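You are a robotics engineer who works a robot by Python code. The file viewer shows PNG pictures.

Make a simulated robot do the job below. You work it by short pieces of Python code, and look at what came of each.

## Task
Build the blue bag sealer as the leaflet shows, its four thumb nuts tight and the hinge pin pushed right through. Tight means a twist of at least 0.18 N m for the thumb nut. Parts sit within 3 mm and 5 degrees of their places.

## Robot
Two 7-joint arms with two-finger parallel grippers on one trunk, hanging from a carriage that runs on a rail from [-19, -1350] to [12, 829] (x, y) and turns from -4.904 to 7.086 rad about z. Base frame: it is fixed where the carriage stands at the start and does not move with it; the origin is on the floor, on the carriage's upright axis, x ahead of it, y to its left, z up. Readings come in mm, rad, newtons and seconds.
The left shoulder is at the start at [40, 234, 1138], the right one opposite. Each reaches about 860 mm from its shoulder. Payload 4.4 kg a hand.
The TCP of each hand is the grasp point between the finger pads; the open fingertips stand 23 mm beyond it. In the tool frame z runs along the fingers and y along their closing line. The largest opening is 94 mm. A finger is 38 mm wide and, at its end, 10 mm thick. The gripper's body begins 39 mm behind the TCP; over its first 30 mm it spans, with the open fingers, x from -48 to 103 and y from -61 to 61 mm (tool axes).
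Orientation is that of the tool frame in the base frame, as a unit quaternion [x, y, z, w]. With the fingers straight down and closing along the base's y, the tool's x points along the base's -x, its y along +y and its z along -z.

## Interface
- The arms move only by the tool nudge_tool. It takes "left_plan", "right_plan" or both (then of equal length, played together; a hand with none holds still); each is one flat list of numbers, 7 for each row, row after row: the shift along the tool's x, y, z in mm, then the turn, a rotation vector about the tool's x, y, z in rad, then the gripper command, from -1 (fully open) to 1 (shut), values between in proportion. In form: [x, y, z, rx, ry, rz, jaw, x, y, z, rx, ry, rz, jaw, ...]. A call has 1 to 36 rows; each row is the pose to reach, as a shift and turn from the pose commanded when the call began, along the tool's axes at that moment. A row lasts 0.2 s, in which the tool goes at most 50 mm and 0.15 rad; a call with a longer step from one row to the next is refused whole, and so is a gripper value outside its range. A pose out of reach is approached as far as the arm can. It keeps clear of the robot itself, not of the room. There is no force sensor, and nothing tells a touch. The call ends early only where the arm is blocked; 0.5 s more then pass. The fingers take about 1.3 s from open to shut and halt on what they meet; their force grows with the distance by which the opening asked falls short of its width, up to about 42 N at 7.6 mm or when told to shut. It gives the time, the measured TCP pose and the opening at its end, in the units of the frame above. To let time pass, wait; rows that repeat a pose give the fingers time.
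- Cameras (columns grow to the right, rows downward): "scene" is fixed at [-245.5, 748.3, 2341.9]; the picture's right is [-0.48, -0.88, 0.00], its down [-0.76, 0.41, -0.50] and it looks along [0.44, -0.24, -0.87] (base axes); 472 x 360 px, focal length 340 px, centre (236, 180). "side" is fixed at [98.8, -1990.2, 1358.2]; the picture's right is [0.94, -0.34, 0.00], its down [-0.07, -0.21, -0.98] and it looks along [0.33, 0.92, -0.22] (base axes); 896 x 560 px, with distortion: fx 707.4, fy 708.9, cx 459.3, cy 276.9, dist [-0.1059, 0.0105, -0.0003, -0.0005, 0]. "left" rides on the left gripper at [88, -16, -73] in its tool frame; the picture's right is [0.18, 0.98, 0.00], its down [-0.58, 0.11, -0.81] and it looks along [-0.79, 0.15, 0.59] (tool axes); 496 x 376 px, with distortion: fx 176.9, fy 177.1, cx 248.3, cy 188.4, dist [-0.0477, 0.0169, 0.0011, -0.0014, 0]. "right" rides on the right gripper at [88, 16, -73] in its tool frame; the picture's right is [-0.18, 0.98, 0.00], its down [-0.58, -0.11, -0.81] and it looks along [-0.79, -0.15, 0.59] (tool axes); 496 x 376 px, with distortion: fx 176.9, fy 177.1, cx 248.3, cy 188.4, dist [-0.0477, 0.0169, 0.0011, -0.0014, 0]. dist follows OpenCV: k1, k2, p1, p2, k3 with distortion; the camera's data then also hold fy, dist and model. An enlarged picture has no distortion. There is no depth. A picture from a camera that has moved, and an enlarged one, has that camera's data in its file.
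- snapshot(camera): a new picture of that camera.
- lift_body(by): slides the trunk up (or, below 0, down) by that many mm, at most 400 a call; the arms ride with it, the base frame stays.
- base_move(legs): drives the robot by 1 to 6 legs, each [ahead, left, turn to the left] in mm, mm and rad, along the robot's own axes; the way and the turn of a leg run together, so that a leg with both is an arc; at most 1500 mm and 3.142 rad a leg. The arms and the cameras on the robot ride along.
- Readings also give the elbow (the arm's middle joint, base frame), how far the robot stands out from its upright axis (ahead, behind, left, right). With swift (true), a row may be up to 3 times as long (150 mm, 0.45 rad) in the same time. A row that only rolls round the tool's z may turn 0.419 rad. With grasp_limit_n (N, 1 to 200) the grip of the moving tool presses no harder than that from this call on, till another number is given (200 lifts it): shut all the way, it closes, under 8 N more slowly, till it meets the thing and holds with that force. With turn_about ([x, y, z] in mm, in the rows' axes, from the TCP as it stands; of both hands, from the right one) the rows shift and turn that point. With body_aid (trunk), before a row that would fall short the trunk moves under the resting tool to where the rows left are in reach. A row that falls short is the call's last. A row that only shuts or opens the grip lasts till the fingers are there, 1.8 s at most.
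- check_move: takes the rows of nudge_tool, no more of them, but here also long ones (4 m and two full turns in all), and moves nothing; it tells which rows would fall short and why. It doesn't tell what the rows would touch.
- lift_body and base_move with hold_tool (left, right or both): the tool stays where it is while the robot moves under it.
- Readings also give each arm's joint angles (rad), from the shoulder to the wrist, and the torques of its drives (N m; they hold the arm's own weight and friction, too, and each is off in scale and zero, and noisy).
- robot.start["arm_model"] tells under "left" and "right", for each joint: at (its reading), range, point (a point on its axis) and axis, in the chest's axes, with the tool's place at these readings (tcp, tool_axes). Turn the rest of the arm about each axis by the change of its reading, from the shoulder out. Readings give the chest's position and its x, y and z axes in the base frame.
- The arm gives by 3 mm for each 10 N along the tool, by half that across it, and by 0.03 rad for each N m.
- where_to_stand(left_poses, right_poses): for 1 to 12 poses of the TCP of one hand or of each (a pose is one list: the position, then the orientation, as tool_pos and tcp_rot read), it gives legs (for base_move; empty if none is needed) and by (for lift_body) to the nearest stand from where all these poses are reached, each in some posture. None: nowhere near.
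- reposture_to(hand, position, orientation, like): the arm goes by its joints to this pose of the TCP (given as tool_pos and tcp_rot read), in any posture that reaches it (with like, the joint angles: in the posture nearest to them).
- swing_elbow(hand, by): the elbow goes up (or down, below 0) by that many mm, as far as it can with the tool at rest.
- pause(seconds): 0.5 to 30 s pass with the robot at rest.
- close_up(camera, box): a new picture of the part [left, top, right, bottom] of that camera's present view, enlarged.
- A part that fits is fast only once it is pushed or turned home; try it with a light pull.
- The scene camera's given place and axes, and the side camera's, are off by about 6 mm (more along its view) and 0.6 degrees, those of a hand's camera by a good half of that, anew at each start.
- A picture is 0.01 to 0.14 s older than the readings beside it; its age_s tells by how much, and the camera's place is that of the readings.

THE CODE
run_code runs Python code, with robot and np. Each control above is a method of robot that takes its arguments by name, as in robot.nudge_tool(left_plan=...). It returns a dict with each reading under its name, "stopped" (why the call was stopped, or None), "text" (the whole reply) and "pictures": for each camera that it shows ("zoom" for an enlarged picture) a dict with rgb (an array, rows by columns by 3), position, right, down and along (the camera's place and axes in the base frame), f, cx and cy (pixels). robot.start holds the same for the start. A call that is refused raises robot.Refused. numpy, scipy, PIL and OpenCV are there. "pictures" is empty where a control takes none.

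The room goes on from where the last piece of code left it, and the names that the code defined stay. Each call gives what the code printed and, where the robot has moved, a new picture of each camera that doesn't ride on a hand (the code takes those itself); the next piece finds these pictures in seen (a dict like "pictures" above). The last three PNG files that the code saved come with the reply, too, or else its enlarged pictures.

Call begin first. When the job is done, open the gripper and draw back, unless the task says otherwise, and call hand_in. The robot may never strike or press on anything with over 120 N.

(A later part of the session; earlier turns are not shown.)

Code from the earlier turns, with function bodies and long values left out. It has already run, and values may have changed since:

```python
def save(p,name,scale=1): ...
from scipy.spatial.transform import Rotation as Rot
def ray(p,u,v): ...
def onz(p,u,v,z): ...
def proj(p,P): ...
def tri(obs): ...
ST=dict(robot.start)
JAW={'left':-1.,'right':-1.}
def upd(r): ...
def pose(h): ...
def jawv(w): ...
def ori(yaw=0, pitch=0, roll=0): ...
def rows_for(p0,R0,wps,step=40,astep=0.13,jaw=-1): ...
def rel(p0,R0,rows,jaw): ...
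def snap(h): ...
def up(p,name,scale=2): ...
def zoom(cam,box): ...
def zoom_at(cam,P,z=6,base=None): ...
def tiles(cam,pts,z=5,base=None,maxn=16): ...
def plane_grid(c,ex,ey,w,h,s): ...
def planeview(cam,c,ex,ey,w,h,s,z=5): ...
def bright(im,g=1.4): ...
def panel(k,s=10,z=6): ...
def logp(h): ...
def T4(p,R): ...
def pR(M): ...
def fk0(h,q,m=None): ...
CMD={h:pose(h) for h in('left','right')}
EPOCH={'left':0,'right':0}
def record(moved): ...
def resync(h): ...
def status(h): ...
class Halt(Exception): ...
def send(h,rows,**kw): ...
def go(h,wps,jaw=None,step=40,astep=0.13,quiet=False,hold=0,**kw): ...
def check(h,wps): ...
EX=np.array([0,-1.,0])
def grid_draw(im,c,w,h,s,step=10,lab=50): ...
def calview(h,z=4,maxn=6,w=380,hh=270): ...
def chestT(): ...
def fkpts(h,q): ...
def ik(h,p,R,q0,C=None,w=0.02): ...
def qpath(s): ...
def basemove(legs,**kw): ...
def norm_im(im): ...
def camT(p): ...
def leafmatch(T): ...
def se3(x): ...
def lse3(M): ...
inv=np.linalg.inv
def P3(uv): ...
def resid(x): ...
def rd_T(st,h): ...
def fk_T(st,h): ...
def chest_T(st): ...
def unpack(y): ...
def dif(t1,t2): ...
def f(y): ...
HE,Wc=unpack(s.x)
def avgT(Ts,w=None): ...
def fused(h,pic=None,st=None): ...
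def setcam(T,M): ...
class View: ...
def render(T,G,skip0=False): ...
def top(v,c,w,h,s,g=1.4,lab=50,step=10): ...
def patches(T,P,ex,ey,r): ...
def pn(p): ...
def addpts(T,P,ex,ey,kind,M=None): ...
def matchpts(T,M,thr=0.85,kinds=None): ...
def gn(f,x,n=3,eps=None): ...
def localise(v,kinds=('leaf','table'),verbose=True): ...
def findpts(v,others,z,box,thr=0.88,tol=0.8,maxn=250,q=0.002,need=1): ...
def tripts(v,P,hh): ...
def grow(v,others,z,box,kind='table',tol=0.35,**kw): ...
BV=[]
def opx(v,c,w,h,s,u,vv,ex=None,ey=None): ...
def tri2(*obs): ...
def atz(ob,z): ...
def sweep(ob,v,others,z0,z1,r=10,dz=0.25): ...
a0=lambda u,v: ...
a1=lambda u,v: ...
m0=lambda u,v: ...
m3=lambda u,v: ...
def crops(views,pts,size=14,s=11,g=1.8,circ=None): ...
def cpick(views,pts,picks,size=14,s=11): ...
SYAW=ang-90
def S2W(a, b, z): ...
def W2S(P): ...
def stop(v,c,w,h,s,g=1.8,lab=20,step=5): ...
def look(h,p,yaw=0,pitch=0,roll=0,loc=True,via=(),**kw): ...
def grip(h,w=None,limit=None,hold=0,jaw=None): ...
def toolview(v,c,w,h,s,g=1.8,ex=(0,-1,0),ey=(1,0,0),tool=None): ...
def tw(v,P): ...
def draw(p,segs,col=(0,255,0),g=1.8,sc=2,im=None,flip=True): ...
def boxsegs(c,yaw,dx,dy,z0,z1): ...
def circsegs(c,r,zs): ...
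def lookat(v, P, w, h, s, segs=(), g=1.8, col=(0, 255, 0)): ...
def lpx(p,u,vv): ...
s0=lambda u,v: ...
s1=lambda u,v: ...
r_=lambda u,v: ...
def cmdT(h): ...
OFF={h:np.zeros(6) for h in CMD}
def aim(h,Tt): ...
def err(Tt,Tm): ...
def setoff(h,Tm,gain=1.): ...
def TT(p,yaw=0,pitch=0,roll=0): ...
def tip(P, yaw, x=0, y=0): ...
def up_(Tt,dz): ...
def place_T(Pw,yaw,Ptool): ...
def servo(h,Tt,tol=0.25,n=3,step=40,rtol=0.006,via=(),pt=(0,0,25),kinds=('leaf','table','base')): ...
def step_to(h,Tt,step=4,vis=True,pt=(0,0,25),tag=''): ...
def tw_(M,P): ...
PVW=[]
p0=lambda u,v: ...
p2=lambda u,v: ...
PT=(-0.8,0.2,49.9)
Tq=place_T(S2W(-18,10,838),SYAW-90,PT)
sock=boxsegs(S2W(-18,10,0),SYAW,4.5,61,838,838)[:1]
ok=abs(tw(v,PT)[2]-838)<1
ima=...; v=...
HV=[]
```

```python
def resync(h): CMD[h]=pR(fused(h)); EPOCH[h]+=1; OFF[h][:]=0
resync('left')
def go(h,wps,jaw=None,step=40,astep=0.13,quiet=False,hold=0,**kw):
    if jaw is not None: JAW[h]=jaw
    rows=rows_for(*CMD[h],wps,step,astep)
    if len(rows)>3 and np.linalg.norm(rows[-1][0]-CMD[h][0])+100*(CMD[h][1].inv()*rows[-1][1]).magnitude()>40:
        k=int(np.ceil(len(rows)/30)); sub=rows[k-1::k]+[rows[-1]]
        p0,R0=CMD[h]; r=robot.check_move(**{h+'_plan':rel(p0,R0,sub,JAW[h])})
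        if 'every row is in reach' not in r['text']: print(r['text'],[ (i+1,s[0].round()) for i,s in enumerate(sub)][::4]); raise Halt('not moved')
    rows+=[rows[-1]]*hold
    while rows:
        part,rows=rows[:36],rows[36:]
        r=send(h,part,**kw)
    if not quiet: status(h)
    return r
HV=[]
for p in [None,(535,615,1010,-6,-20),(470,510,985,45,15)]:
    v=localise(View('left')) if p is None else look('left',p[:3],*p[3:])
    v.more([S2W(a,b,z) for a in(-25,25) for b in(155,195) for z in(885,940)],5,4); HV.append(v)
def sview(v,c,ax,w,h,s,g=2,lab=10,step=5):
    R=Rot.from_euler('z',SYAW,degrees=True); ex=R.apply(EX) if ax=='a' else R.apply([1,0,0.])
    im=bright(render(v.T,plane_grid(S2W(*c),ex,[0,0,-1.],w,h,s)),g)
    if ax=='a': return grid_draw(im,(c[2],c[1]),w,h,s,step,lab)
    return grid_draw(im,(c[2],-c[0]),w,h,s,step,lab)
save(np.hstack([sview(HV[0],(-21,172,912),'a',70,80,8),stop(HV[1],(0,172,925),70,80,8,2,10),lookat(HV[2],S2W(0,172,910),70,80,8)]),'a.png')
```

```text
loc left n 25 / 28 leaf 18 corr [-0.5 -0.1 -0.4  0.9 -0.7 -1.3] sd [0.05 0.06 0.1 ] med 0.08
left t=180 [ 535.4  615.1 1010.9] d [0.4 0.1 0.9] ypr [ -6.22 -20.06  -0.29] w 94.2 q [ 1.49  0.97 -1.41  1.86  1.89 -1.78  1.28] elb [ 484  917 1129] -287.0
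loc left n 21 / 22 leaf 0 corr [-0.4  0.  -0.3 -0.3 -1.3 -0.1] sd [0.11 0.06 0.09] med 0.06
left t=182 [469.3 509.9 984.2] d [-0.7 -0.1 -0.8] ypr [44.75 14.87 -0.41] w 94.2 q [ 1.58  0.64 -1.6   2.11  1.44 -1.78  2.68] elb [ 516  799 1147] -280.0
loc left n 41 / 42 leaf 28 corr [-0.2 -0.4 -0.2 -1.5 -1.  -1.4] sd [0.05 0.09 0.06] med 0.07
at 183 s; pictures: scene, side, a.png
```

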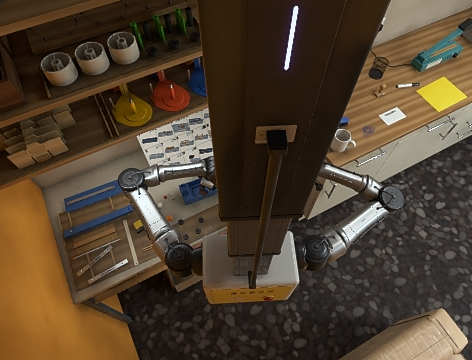

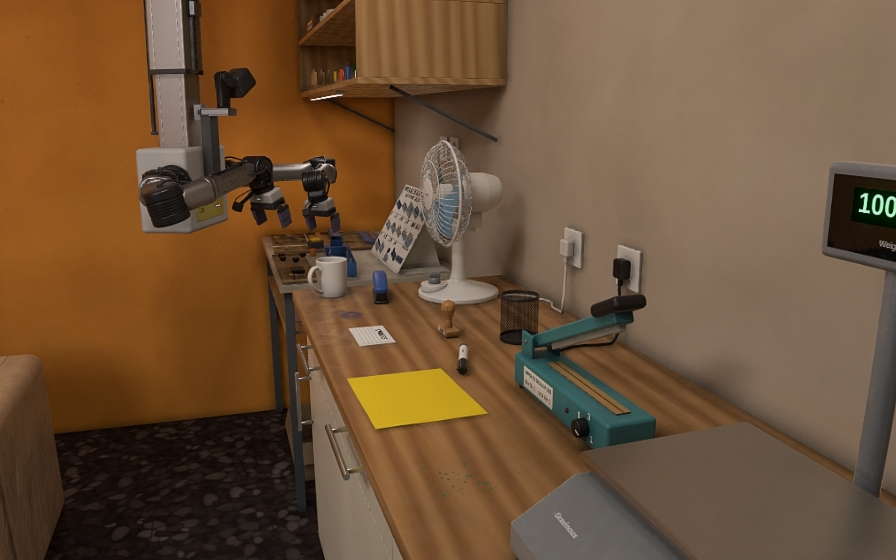

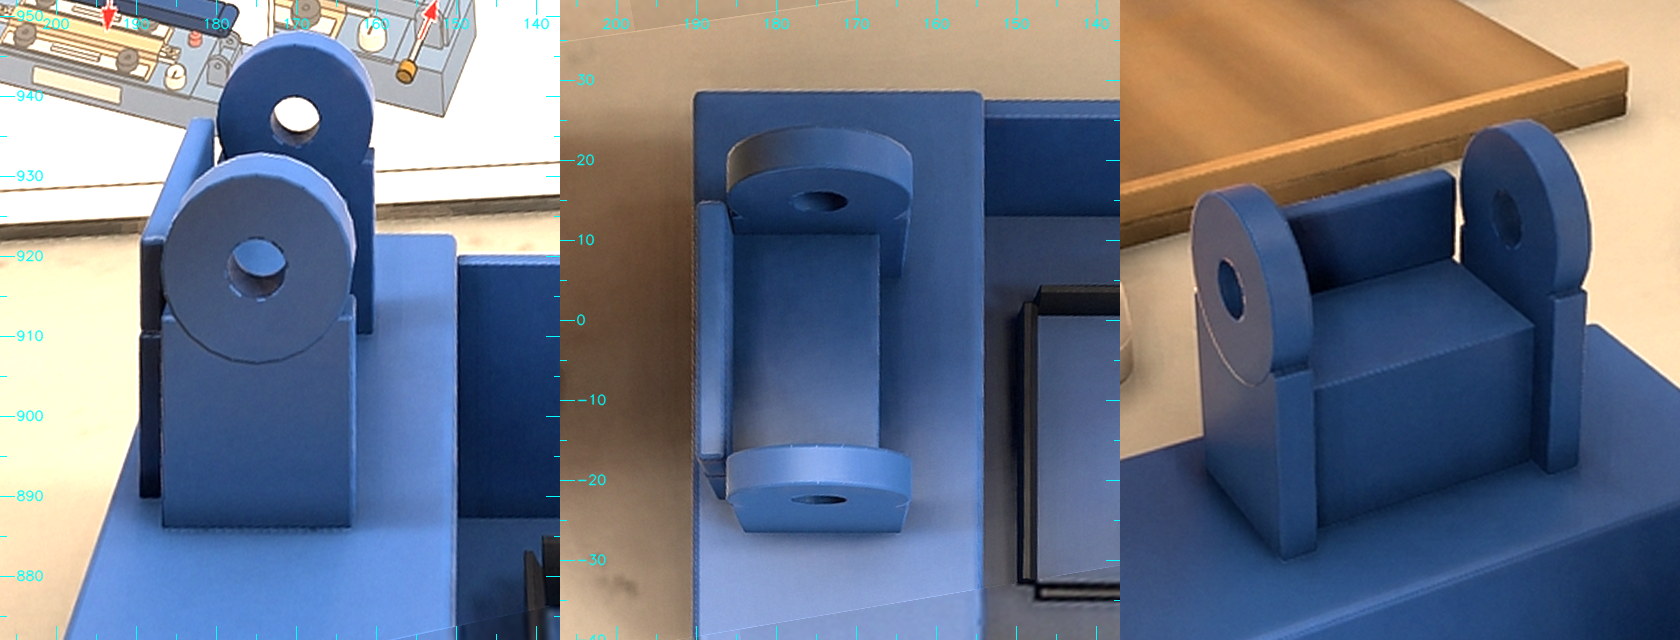

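```python
go('left',[((450,480,1010),ori(0,0))]); grip('left',50)
go('right',[((330,220,1060),ori(70,45)),((380,260,1050),ori(85,60))])
vl=View('left',False); vr=View('right',False); vr.more([tw(vl,[x,y,z]) for x in(-60,120) for y in(-35,35) for z in(-150,30)],3,4)
save(toolview(vr,(30,-15,-60),200,190,4.5,2.5,ex=(-1,0,0),ey=(0,0,1),tool=vl.tool),'a.png'); print((inv(vl.tool)@vr.cam)[:3,3])
```

```text
left t=184 [ 448.9  480.3 1009.5] d [-1.1  0.3 -0.5] ypr [-0.   -0.23 -0.23] w 94.2 q [ 1.55  0.64 -1.47  2.08  1.6  -1.65  1.88] elb [ 521  800 1145] -285.0
left width 49.5
right t=188 [ 378.6  261.2 1049.4] d [-1.4  1.2 -0.6] ypr [85.14 59.95 -0.  ] w 93.8 q [ 1.17  0.79 -1.07  1.84  2.22 -1.23 -1.02] elb [  73   -2 1053] -285.0
[  96.57 -321.06    1.81]
at 188 s; pictures: scene, side, a.png
```

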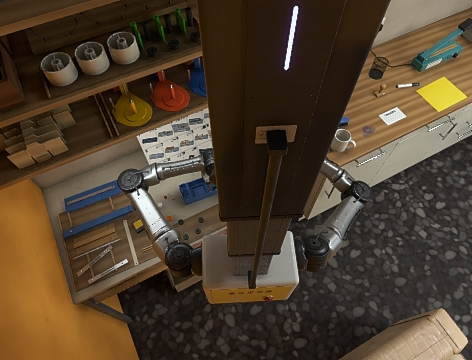

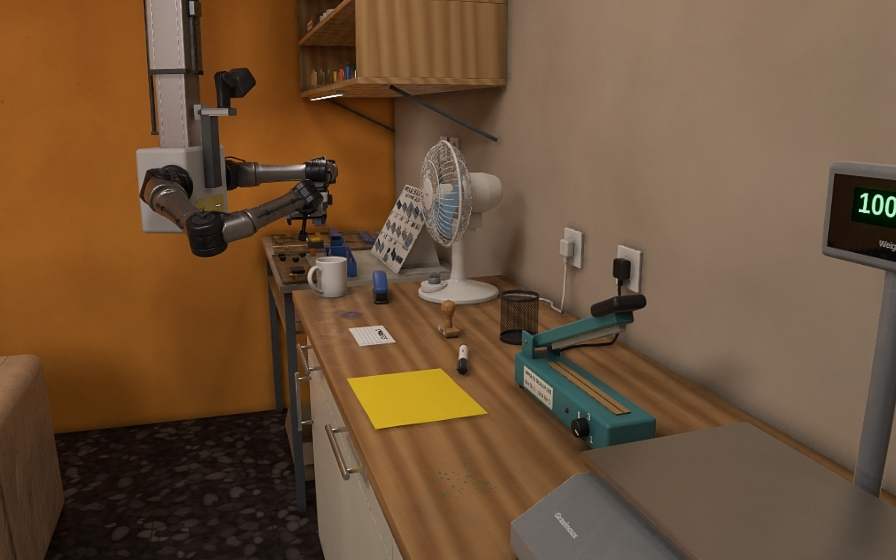

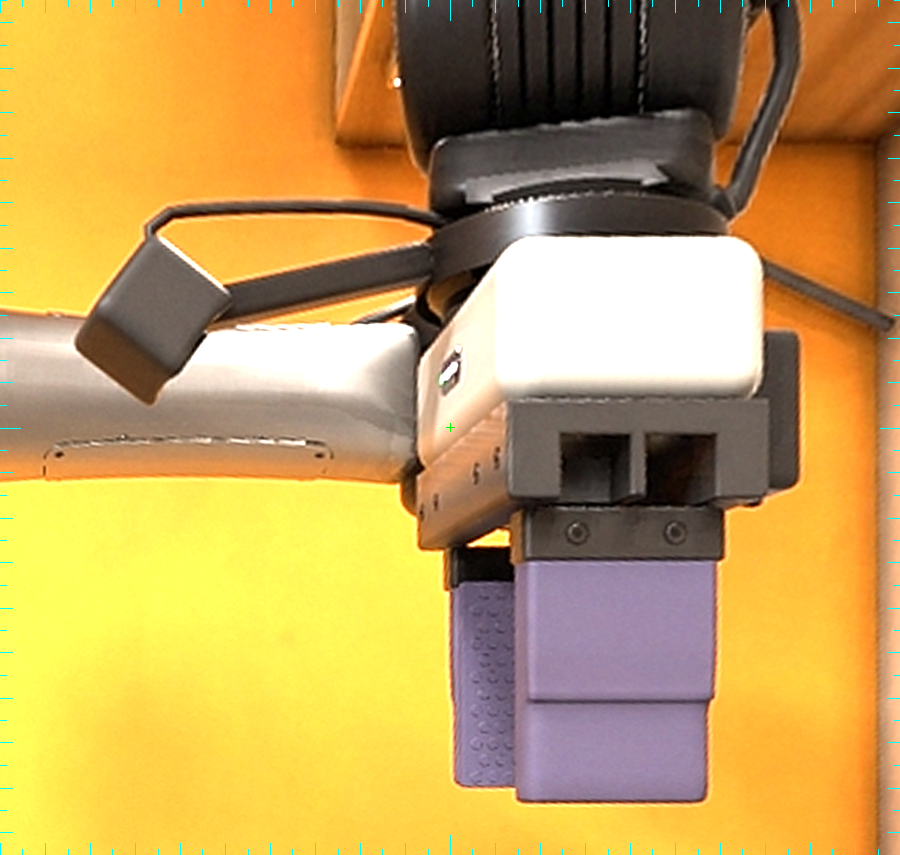

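```python
go('right',[((330,220,1070),ori(70,40)),((270,200,1060),ori(40,20))],quiet=True)
c2=(487,860,856); q=np.array([atz(opx(PVW[1],c2,90,90,6,u,v),862) for u,v in[(356,84),(396,418),(108,455),(68,120)]]); print(q,np.linalg.norm(q-np.roll(q,1,0),axis=1))
Tc=q.mean(0); d=q[0]+q[3]-q[1]-q[2]; yw=np.degrees(np.arctan2(d[1],d[0])); print(Tc,yw)
grip('left',62)
Tp=tip((Tc[0],Tc[1],850),yw)
v=servo('left',up_(Tp,35),via=[((500,700,1030),ori(0)),aim('left',up_(Tp,110))],step=20,tol=0.6,n=2); v.at(Tc,3)
save(np.hstack([toolview(v,(0,0,v.tool[2,3]-862),90,90,6),lookat(v,Tc,90,90,6,boxsegs(Tc,yw,54,48,836,862)),stop(BV[0],(0,108,846),90,90,6,2,10)]),'a.png')
```

```text
[[517.07 843.61 862.  ]
 [462.93 837.12 862.  ]
 [456.94 883.8  862.  ]
 [511.23 890.29 862.  ]] [47.04 54.52 47.06 54.68]
[487.04 863.7  862.  ] 6.8191323614178625
left width 62.7
servo left n 3 err [-0.79  1.71  0.99] [ 2.   2.7 -0.8] w 62.7
servo left n 3 err [-0.04 -0.77 -0.75] [ 2.   1.8 -1.2] w 62.7
at 196 s; pictures: scene, side, a.png
```

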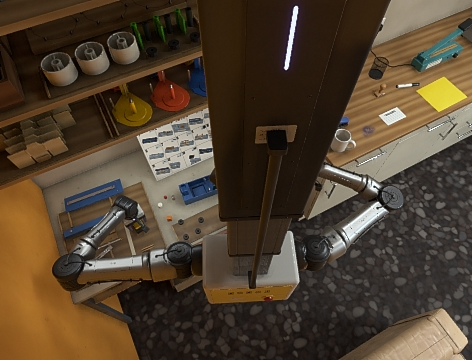

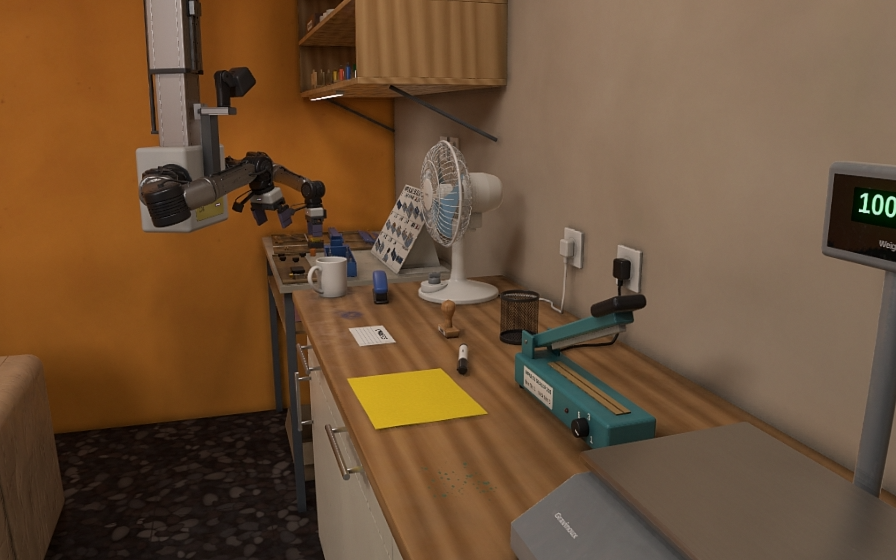

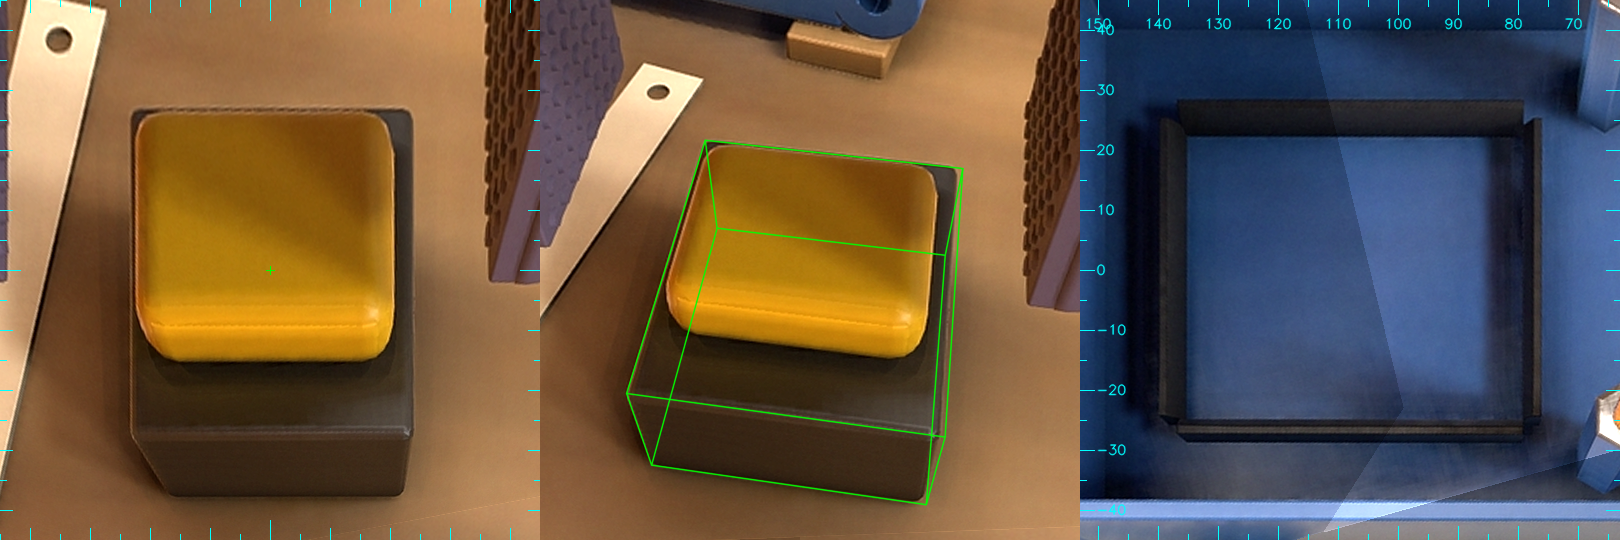

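```python
go('left',[aim('left',Tp)+(8,)],hold=1,quiet=True); grip('left',None,limit=40,hold=1)
v0=View('left',False); v0.at(Tc,3); print(v0.tool[:3,3])
go('left',[aim('left',up_(Tp,20))+(8,),aim('left',up_(Tp,150))+(25,)],hold=1)
v1=View('left',False); v1.at(tw(v1,(0,0,15)),3)
zt=v0.tool[2,3]-862
save(np.hstack([toolview(v,(10,0,zt),70,90,7) for v in(v0,v1)]),'a.png')
```

```text
left width 47.6
[486.27 864.08 872.09]
left t=201 [ 487.   863.6 1022.4] d [ 0.74 -1.33 -1.14] ypr [ 6.88  0.11 -0.12] w 47.6 q [ 1.48  1.76 -1.38  2.25  1.65 -1.64  1.06] elb [ 269 1111 1158] -290.0
at 201 s; pictures: scene, side, a.png
```

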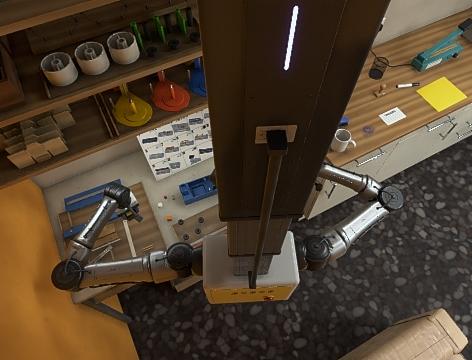

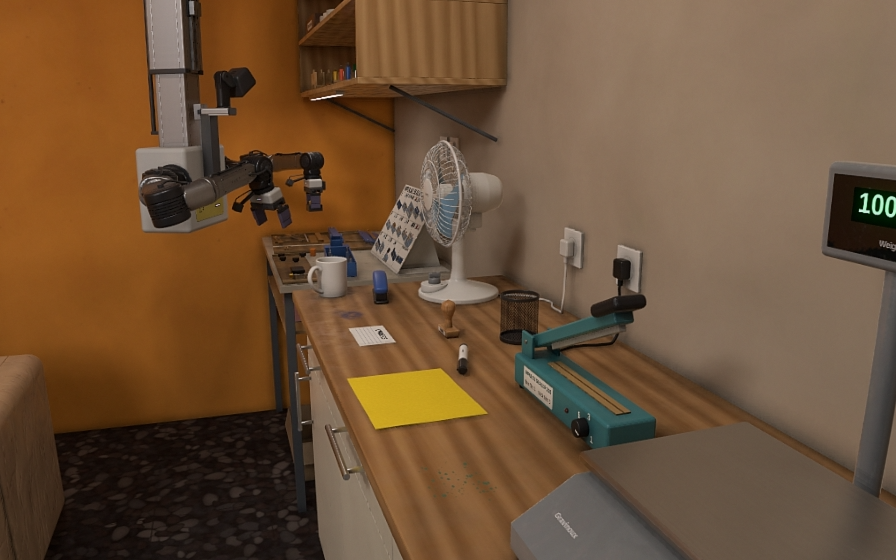

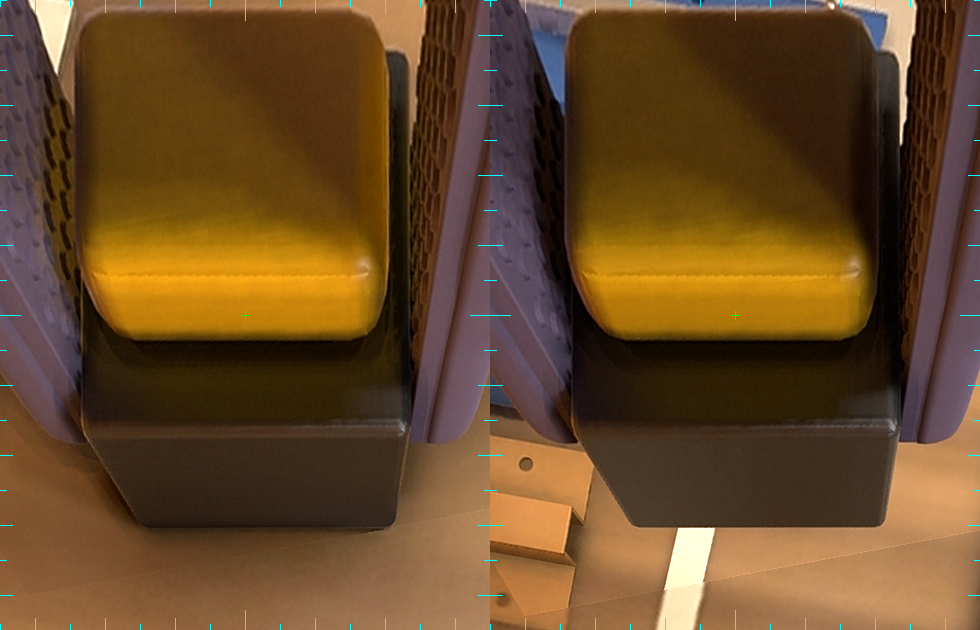

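```python
PT=(-0.6,0.2,36.1); Tq=place_T(S2W(0,108,838),SYAW-90,PT)
v=servo('left',up_(Tq,70),via=[((520,680,1030),ori(-50)),aim('left',up_(Tq,150))],step=25,pt=PT,tol=0.8,n=2)
v=servo('left',up_(Tq,15),step=8,pt=PT,tol=0.6,n=2); v.at(S2W(0,120,855),2.5)
save(lookat(v,S2W(0,120,860),110,90,6,boxsegs(S2W(0,108,0),SYAW,48,56,838,838)[:1]+boxsegs(tw(v,PT),SYAW,47,55,tw(v,PT)[2],tw(v,PT)[2]+26),2.2),'a.png')
```

```text
servo left n 23 err [ 0.38 -1.75  0.88] [ 3.3 -3.1 -0.2] w 47.6
servo left n 22 err [-0.29  0.19 -0.05] [ 3.2 -3.3 -0.2] w 47.6
servo left n 6 err [ 0.86  2.21 -2.3 ] [ 2.6 -2.6 -0.1] w 47.6
servo left n 3 err [ 0.2  -0.89  0.87] [ 2.1 -2.6  0. ] w 47.6
at 209 s; pictures: scene, side, a.png
```

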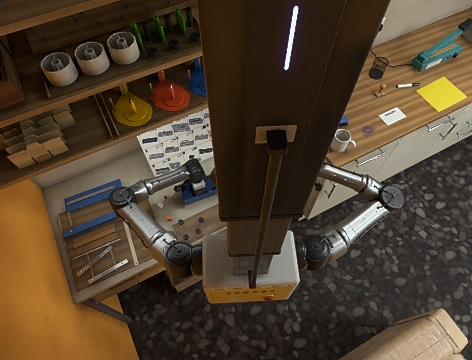

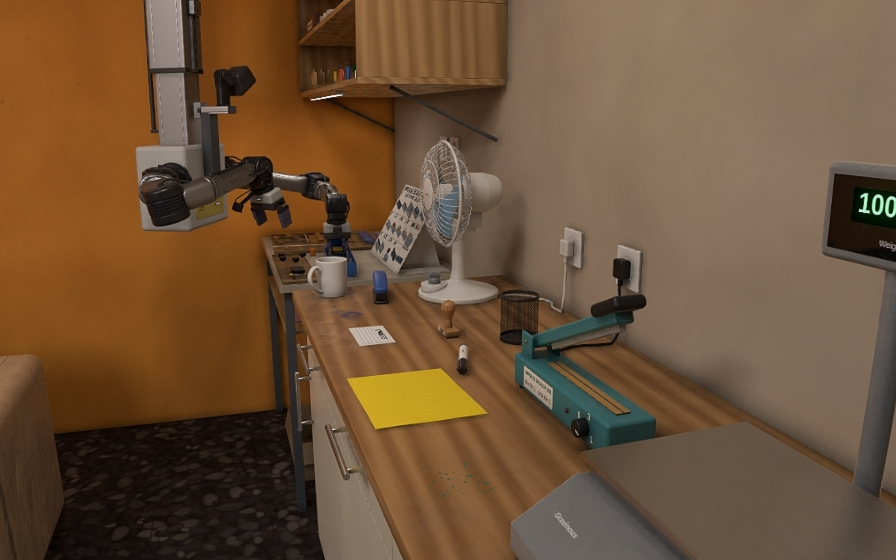

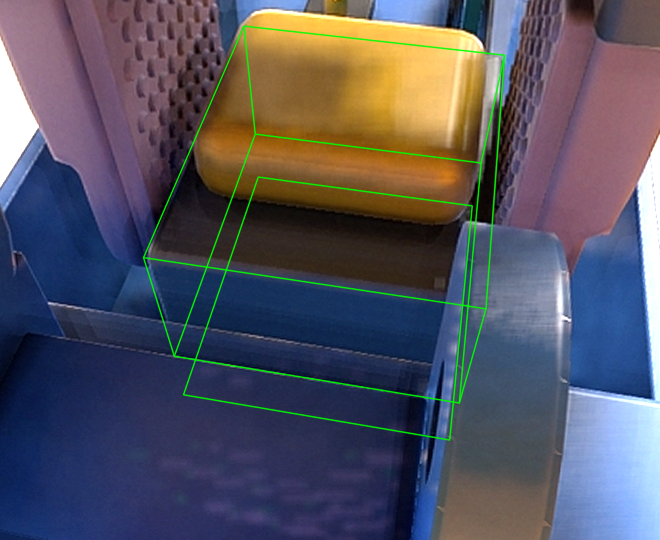

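```python
OFF['left'][:3]+=[0,0.3,-0.3]
for dz in(8,3,0,-2):
    v=step_to('left',up_(Tq,dz),pt=PT)
if abs(tw(v,PT)[2]-838)<1:
    go('left',[aim('left',up_(Tq,-0.5))],quiet=True); grip('left',52)
    go('left',[aim('left',up_(Tq,45))+(8,),aim('left',up_(Tq,140))],quiet=True); grip('left',94)
    v=look('left',(510,540,1010),-20,-10); v.at(S2W(0,108,855),3)
    save(lookat(v,S2W(0,108,855),100,90,6,boxsegs(S2W(0,108,0),SYAW,47,55,838,864),2.2),'a.png')
```

```text
z aim 846.0 off [-0.    0.95 -1.36] [ 5.2 -1.   1.6] n 0 w 47.6 tq [20.3  2.   9.6  1.7  0.  -0.1  0.1]
 z aim 841.0 off [-0.34  1.42 -3.23] [ 7.2 -1.1  0.4] n 0 w 47.6 tq [20.3  2.   9.4  1.6  0.  -0.1  0.1]
 z aim 838.0 off [-0.34  0.61 -0.93] [5.1 1.2 0.1] n 0 w 47.6 tq [19.1  2.   9.1  1.3 -0.1  0.   0.2]
 z aim 836.0 off [-0.18  0.47  1.59] [-1.   1.3 -0.8] n 0 w 47.6 tq [18.1  2.7  7.8  0.9 -0.2 -0.4  0.1]
left width 51.8
left width 93.9
left t=219 [ 510.5  540.1 1010.8] d [0.5 0.1 0.8] ypr [-20.11  -9.81   0.13] w 93.9 q [ 1.55  0.8  -1.48  1.93  1.75 -1.71  1.24] elb [ 506  854 1144] -290.0
loc left n 14 / 14 leaf 1 corr [-0.7 -0.5 -0.5  0.  -1.4 -1.5] sd [0.13 0.12 0.1 ] med 0.08
at 219 s; pictures: scene, side, a.png
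```

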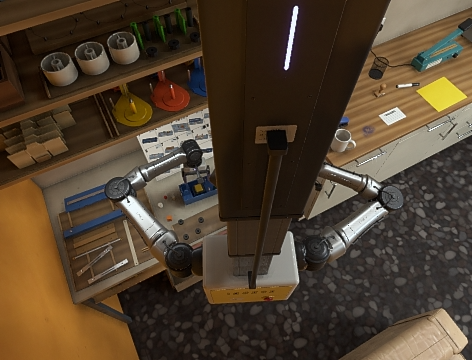

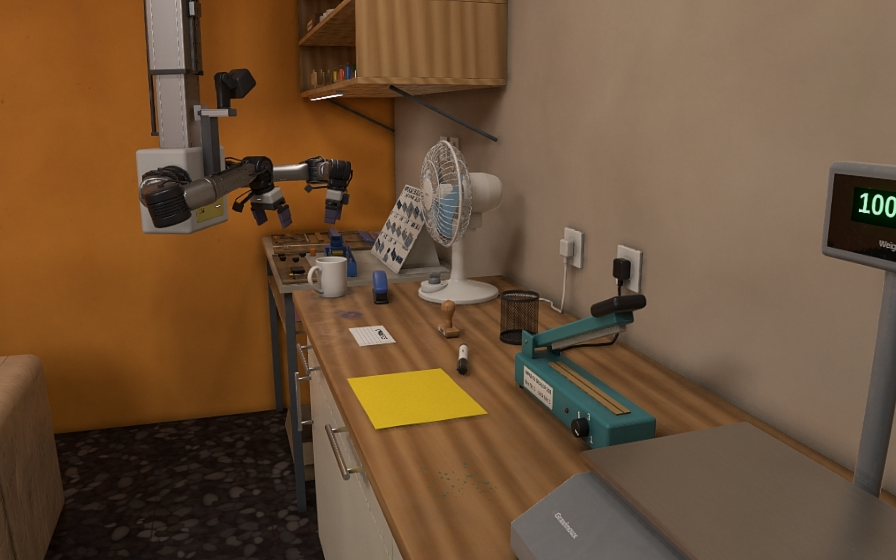

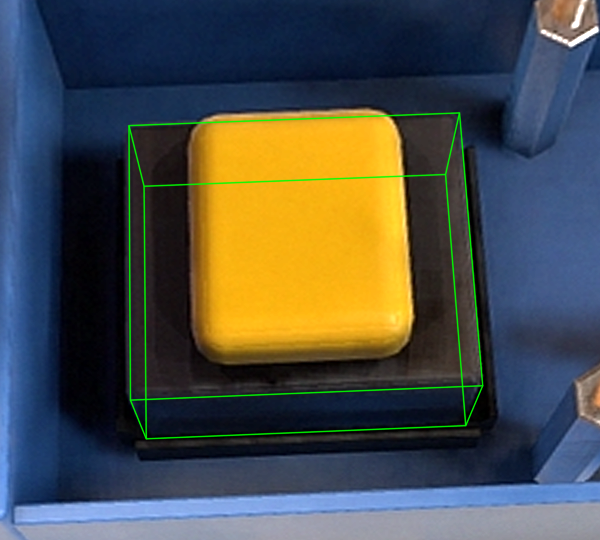

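```python
T0=TT((520,450,985),0,0)
go('left',[pR(up_(T0,30))],quiet=True)
def meas(tag):
    v=localise(View('left'),verbose=False); e=err(v.tool,cmdT('left')); print(tag,'t=%.1f'%ST['time_s'],v.nm,'pos',v.tool[:3,3]-T0[:3,3],'e',e[:3],(e[3:]*1e3).round(1),ST['trunk travel left (down, up)'][0],'fused',(v.tool0-v.tool)[:3,3]); return v
go('left',[pR(T0)+(10,)],quiet=True); meas('arr')
upd(robot.pause(seconds=1.0)); meas('pause')
for d in [(0,0,-4),(0,0,-8),(0,0,-12),(0.5,0,-12),(1,0,-12),(1,0.5,-12),(1,1,-12),(0,0,-12),(0,0,-16),(0,0,-20)]:
    go('left',[(T0[:3,3]+d,ori())+(5,)],hold=1,quiet=True); meas(str(d))
upd(robot.pause(seconds=2.0)); meas('pause')
save(np.zeros((8,8,3),np.uint8),'a.png')
```

```text
arr t=221.7 26 pos [-0.59 -0.49  0.72] e [-0.59 -0.49  0.72] [-4.2 -0.3 -3.4] -283.0 fused [-0.43  0.41 -0.65]
pause t=222.7 26 pos [-0.66 -0.47  0.92] e [-0.66 -0.47  0.92] [-4.3 -0.1 -3.3] -283.0 fused [-0.41  0.29 -0.38]
(0, 0, -4) t=223.2 27 pos [ 0.52 -1.14 -3.29] e [ 0.52 -1.14  0.71] [-4.4  0.1 -3. ] -283.0 fused [-0.11 -0.09 -0.83]
(0, 0, -8) t=223.7 25 pos [ 0.21 -1.02 -7.41] e [ 0.21 -1.02  0.59] [-4.4  0.6 -3.2] -283.0 fused [-0.57 -0.1   0.33]
(0, 0, -12) t=224.2 25 pos [ -0.93  -0.6  -11.49] e [-0.93 -0.6   0.51] [-4.1  0.5 -3.5] -283.0 fused [-0.08 -0.12 -0.24]
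(0.5, 0, -12) t=224.7 25 pos [  0.64  -0.13 -11.45] e [ 0.14 -0.13  0.55] [-4.3  0.6 -3.2] -283.0 fused [-0.03 -0.19  0.17]
(1, 0, -12) t=225.2 25 pos [  0.7   -0.11 -11.41] e [-0.3  -0.11  0.59] [-4.4  0.6 -3.2] -283.0 fused [-0.08 -0.22  0.13]
(1, 0.5, -12) t=225.7 25 pos [  0.64  -0.12 -11.41] e [-0.36 -0.62  0.59] [-4.5  0.5 -3.3] -283.0 fused [-0.06 -0.21  0.13]
(1, 1, -12) t=226.3 24 pos [  0.16   1.36 -11.41] e [-0.84  0.36  0.59] [-4.4  0.2 -3.3] -283.0 fused [-0.48 -0.06  0.08]
(0, 0, -12) t=226.7 25 pos [  0.52  -0.1  -11.5 ] e [ 0.52 -0.1   0.5 ] [-4.2  0.3 -3.4] -283.0 fused [-0.25 -0.26 -0.51]
(0, 0, -16) t=227.2 21 pos [  0.53  -0.14 -15.74] e [ 0.53 -0.14  0.26] [-3.7  0.5 -3.2] -283.0 fused [-0.37 -0.6  -0.25]
(0, 0, -20) t=227.7 19 pos [  0.58  -0.21 -18.9 ] e [ 0.58 -0.21  1.1 ] [-3.9  0.5 -3. ] -283.0 fused [-0.45 -0.06 -0.3 ]
pause t=229.7 19 pos [  0.63  -0.14 -18.71] e [ 0.63 -0.14  1.29] [-4.3  0.2 -3.2] -283.0 fused [-0.44 -0.09 -0.16]
at 230 s; pictures: scene, side, a.png
```

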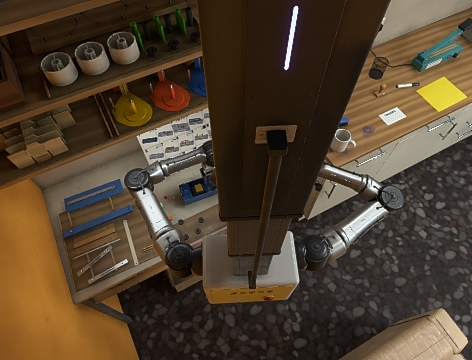

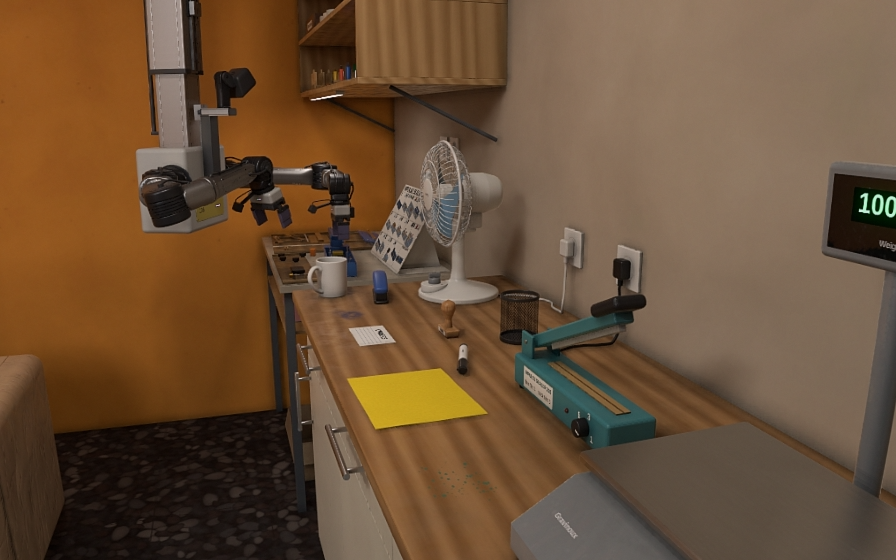

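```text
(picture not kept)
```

```python
OFF['left'][:]=0
grip('left',34)
Rc=np.array([457.0,725.9,857]); Tp=tip((Rc[0],Rc[1],843),-22.4)
v=servo('left',up_(Tp,28),via=[((500,600,1010),ori(-10)),aim('left',up_(Tp,120))],step=20,tol=0.7,n=2); v.at(Rc,4)
save(np.hstack([toolview(v,(0,0,v.tool[2,3]-857),60,60,9),lookat(v,Rc-[0,0,10],60,60,9,boxsegs(Rc,-22.4,17.6,20.5,830,857))]),'a.png')
```

```text
left width 34.0
servo left n 6 err [-1.41  0.24 -0.61] [-2.  -1.1  3.2] w 34.0
servo left n 6 err [-0.29 -0.54  0.28] [-1.8 -0.6  3.1] w 34.0
at 235 s; pictures: scene, side, a.png
```

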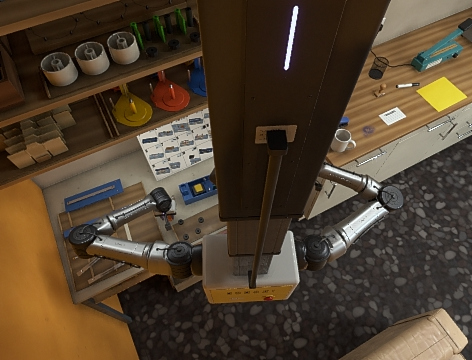

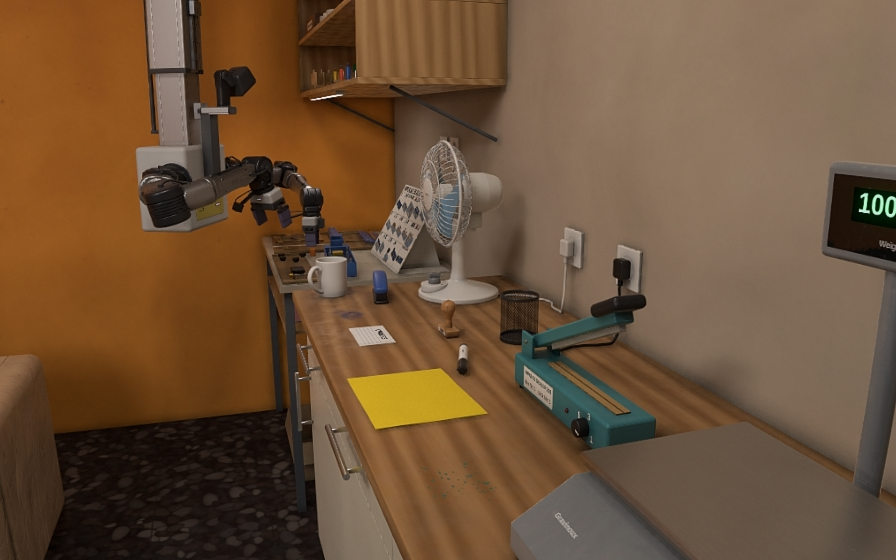

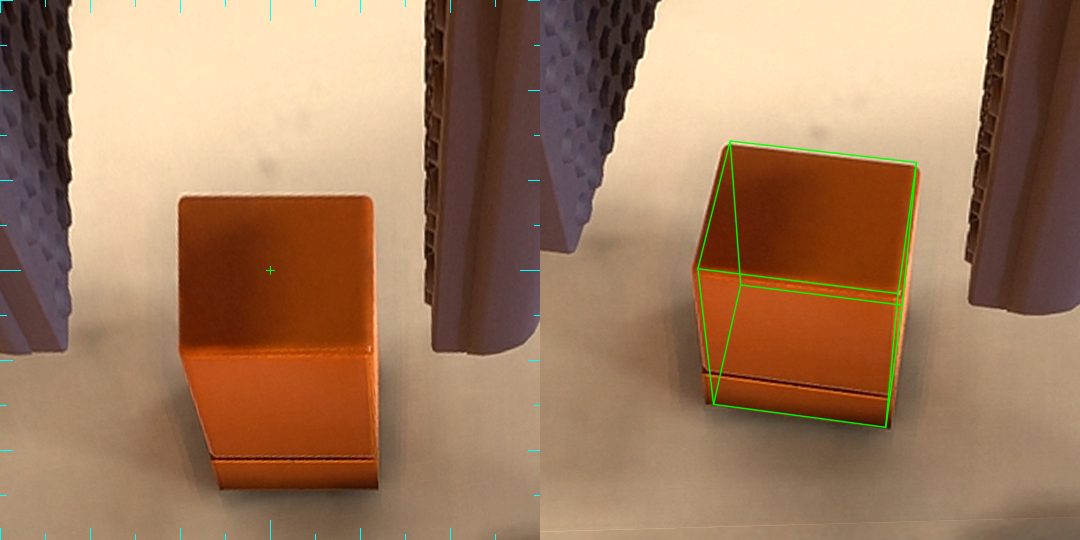

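```python
def pick(Tp,limit=40,lift=130,pre=None,P=None,z=3.5):
    go('left',[aim('left',Tp)+(6,)],hold=1,quiet=True)
    if pre: grip('left',pre)
    grip('left',None,limit=limit,hold=1)
    v0=localise(View('left'),verbose=False); v0.at(tw(v0,(0,0,23)),z); print('at grasp',v0.tool[:3,3],'n',v0.nm,'tilt',(err(v0.tool,Tp)[3:]*1e3).round(1))
    go('left',[aim('left',up_(Tp,15))+(6,),aim('left',up_(Tp,lift))+(30,)],hold=1)
    v1=View('left',False); v1.at(tw(v1,(0,0,23)),z); return v0,v1
def tpx(v,c,w,h,s,u,vv,z):
    # pixel of a toolview (plane z=c[2]) -> tool point at height z
    Q=np.array([c[0]+(vv-h*s/2)/s,c[1]-(u-w*s/2)/s,c[2]]); o=HE[v.h][:3,3]; return o+(Q-o)*(z-o[2])/(Q[2]-o[2])
Tp=Tp@se3([0.3,-0.5,0,0,0,0])
v0,v1=pick(Tp); zb=v0.tool[2,3]-830
save(np.hstack([toolview(v,(0,0,zb),60,70,9) for v in(v0,v1)]),'a.png')
```

```text
left width 20.8
at grasp [456.1  724.42 865.79] n 5 tilt [ 1.7  0.4 -2.3]
left t=239 [454.5 726.3 997.9] d [-0.62  0.5   2.51] ypr [-22.6   -0.02   0.11] w 20.8 q [ 1.41  1.4  -1.37  2.41  1.58 -1.62  1.06] elb [ 386 1044 1143] -290.0
at 239 s; pictures: scene, side, a.png
```

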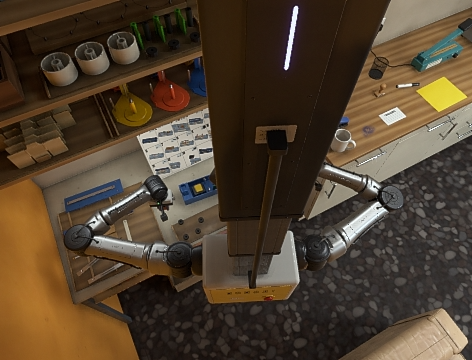

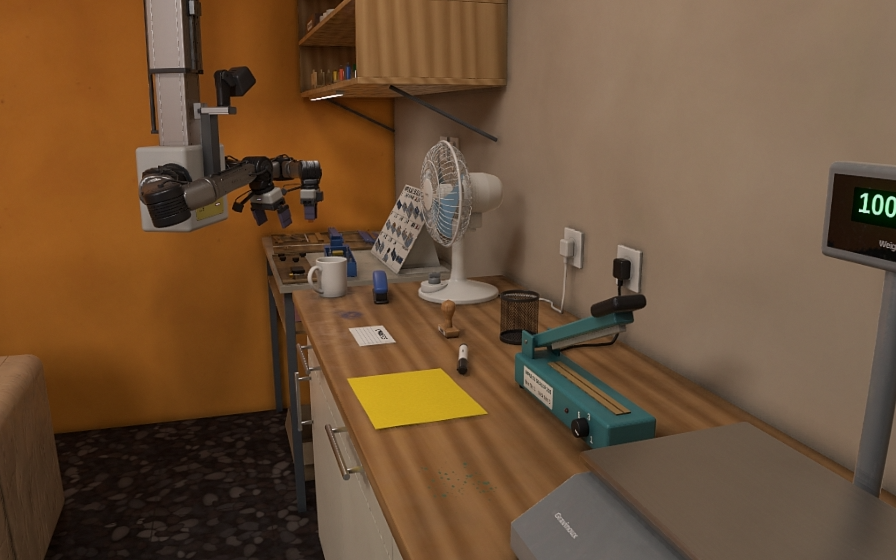

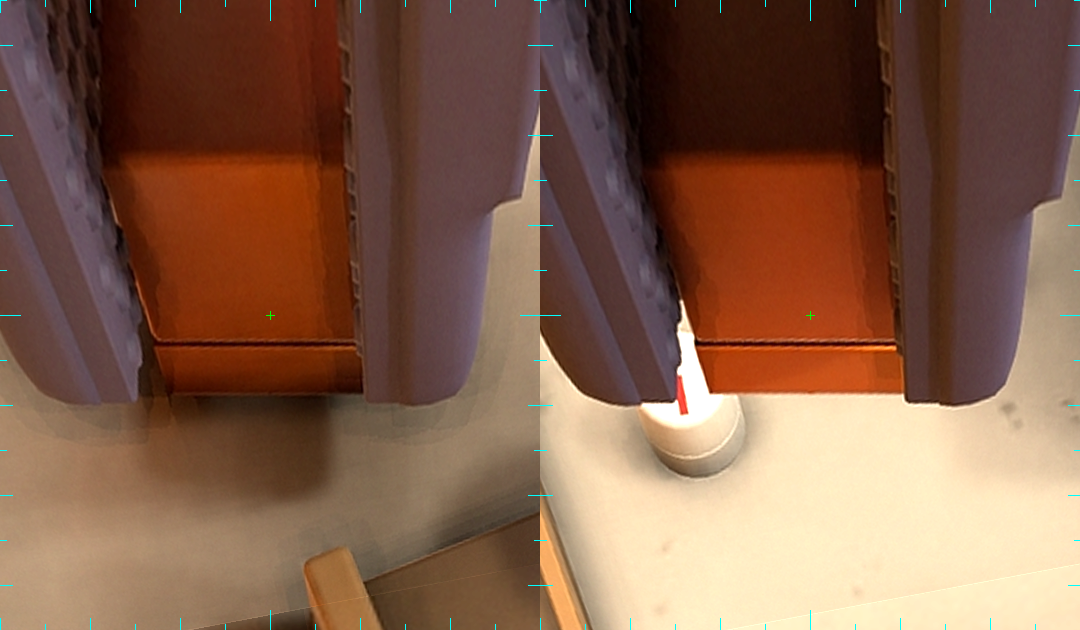

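```python
PT=(-0.3,0.2,35.8); Tq=place_T(S2W(17,22,842),SYAW,PT)
v=servo('left',up_(Tq,60),via=[((500,600,1020),ori(-10)),aim('left',up_(Tq,140))],step=25,pt=PT,tol=0.8,n=1)
v=servo('left',up_(Tq,22),step=8,pt=PT,tol=0.45,n=3); v.at(S2W(17,22,852),5)
save(lookat(v,S2W(17,22,855),60,60,10,boxsegs(S2W(17,22,0),SYAW,18,22,842,842)[:1]+circsegs(S2W(17,22,0),1.6,[850])+boxsegs(tw(v,PT),SYAW,18,22,tw(v,PT)[2],tw(v,PT)[2]+26),2.5),'a.png')
```

```text
servo left n 6 err [ 1.83  1.06 -0.3 ] [ 4.4 -2.2 -0.4] w 20.8
servo left n 0 err [ 1.14 -0.39  0.28] [ 4.7 -2.5 -0.9] w 20.8
servo left n 0 err [-2.16 -0.6   0.23] [-2.9  2.8 -1.5] w 20.8
servo left n 0 err [-0.68  0.1  -0.43] [-3.4  3.8 -1.6] w 20.8
at 244 s; pictures: scene, side, a.png
```

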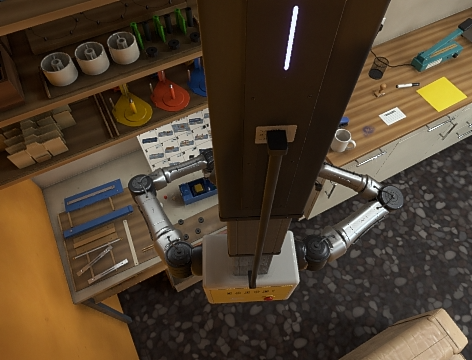

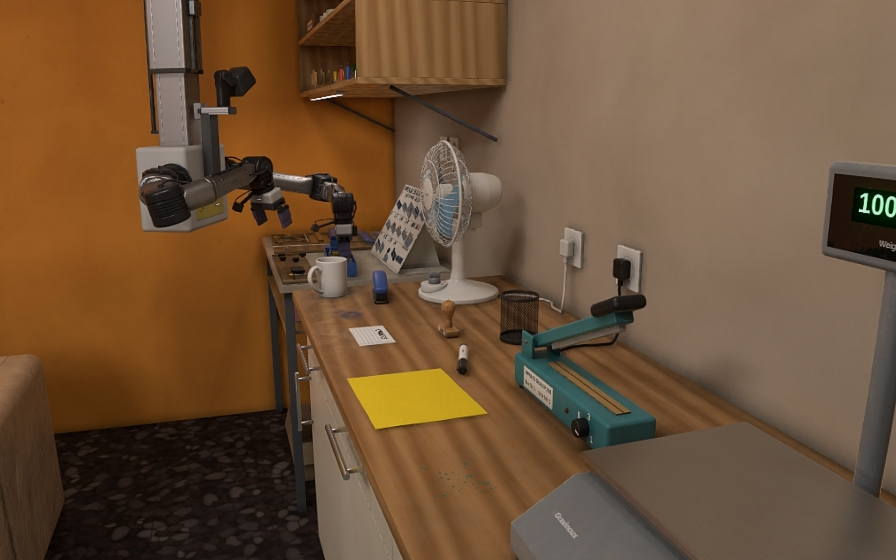

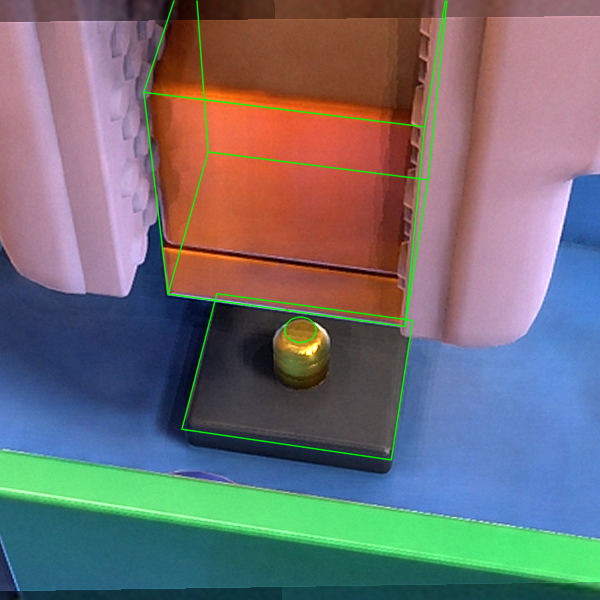

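```python
OFF['left'][:3]+=[-0.3,0,0]
for dz in(11,7,4,1,-1):
    v=step_to('left',up_(Tq,dz),pt=PT,step=3)
v.at(S2W(17,22,850),5)
save(lookat(v,S2W(17,22,850),60,50,10,boxsegs(S2W(17,22,0),SYAW,18,22,842,868),2.5),'a.png')
```

```text
z aim 853.0 off [-0.88 -0.56 -2.26] [-2.8  1.6  0.6] n 0 w 20.8 tq [19.9  0.7  8.2  1.1  0.1  0.   0.1]
 z aim 849.0 off [-0.57 -0.08 -0.21] [-5.7  0.1  1.5] n 0 w 20.8 tq [18.8  0.6  7.1  1.4  0.2 -0.2  0.1]
 z aim 846.0 off [-0.06 -0.15  0.64] [-5.9 -0.6  1.8] n 0 w 20.8 tq [17.4  0.4  6.2  0.7  0.2 -0.2  0.1]
 z aim 843.0 off [-0.35 -0.04  3.  ] [-5.9 -2.3  0.5] n 0 w 20.8 tq [15.7  0.9  4.8  1.   0.3 -0.1  0.1]
 z aim 841.0 off [-0.49  0.31  2.33] [-5.3  0.8  2. ] n 0 w 20.8 tq [16.2  0.2  5.2  0.2 -0.1  0.   0.1]
at 248 s; pictures: scene, side, a.png
```

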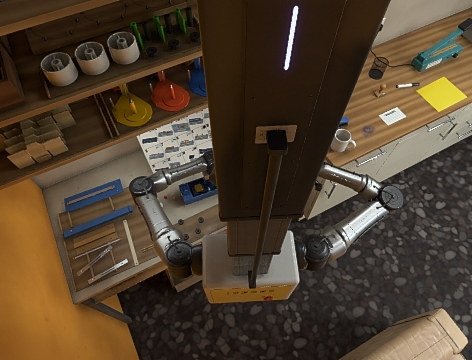

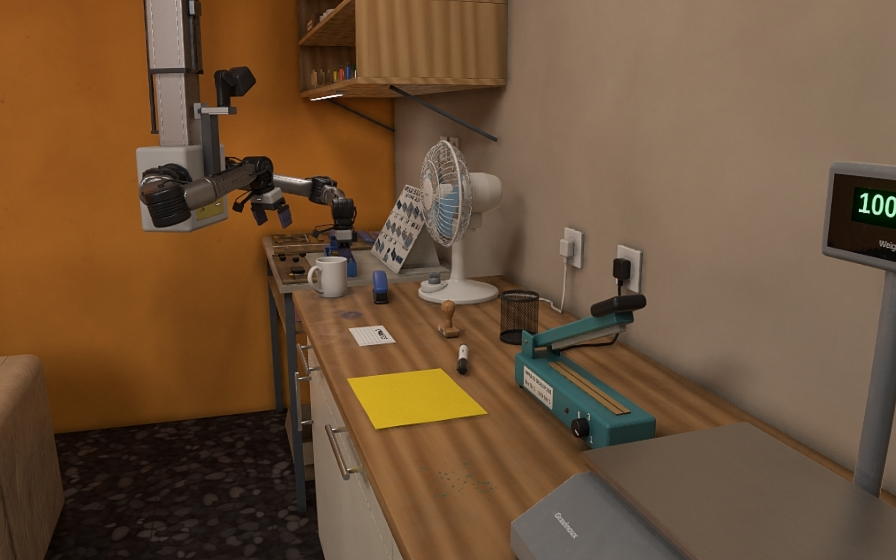

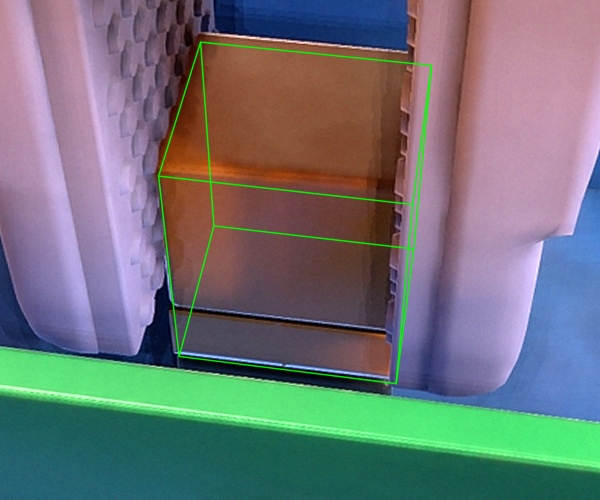

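```python
for dz in(-3,-5,-1,1.5,-1):
    v=step_to('left',up_(Tq,dz),pt=PT,step=3,vis=False)
v.at(S2W(17,22,850),5)
save(np.hstack([lookat(v,S2W(17,22,850),60,50,10,boxsegs(S2W(17,22,0),SYAW,18,22,842,868),2.5),toolview(v,(0,0,zb),60,50,10)]),'a.png')
```

```text
z aim 839.0 off [-0.26 -0.09  3.84] [-4.  -1.8  1.9] n 0 w 20.8 tq [15.3 -0.2  4.8  0.9  0.2  0.   0.2]
 z aim 837.0 off [-0.26 -0.12  5.83] [-3.9 -1.8  2. ] n 0 w 20.8 tq [14.4 -0.4  4.   0.4  0.2  0.2  0.1]
 z aim 841.0 off [-0.56  0.17  1.51] [-4.1  0.6  1.8] n 0 w 20.8 tq [16.8  0.4  6.   0.6  0.  -0.   0.1]
 z aim 843.5 off [-0.61  0.13 -0.99] [-4.2  0.6  1.2] n 0 w 20.8 tq [18.3  0.7  7.1  1.2  0.2 -0.2  0.1]
 z aim 841.0 off [-0.54  0.21  1.34] [-4.8  0.6  1.2] n 0 w 20.8 tq [16.7  0.5  5.8  0.6  0.1 -0.1  0.1]
at 251 s; pictures: scene, side, a.png
```

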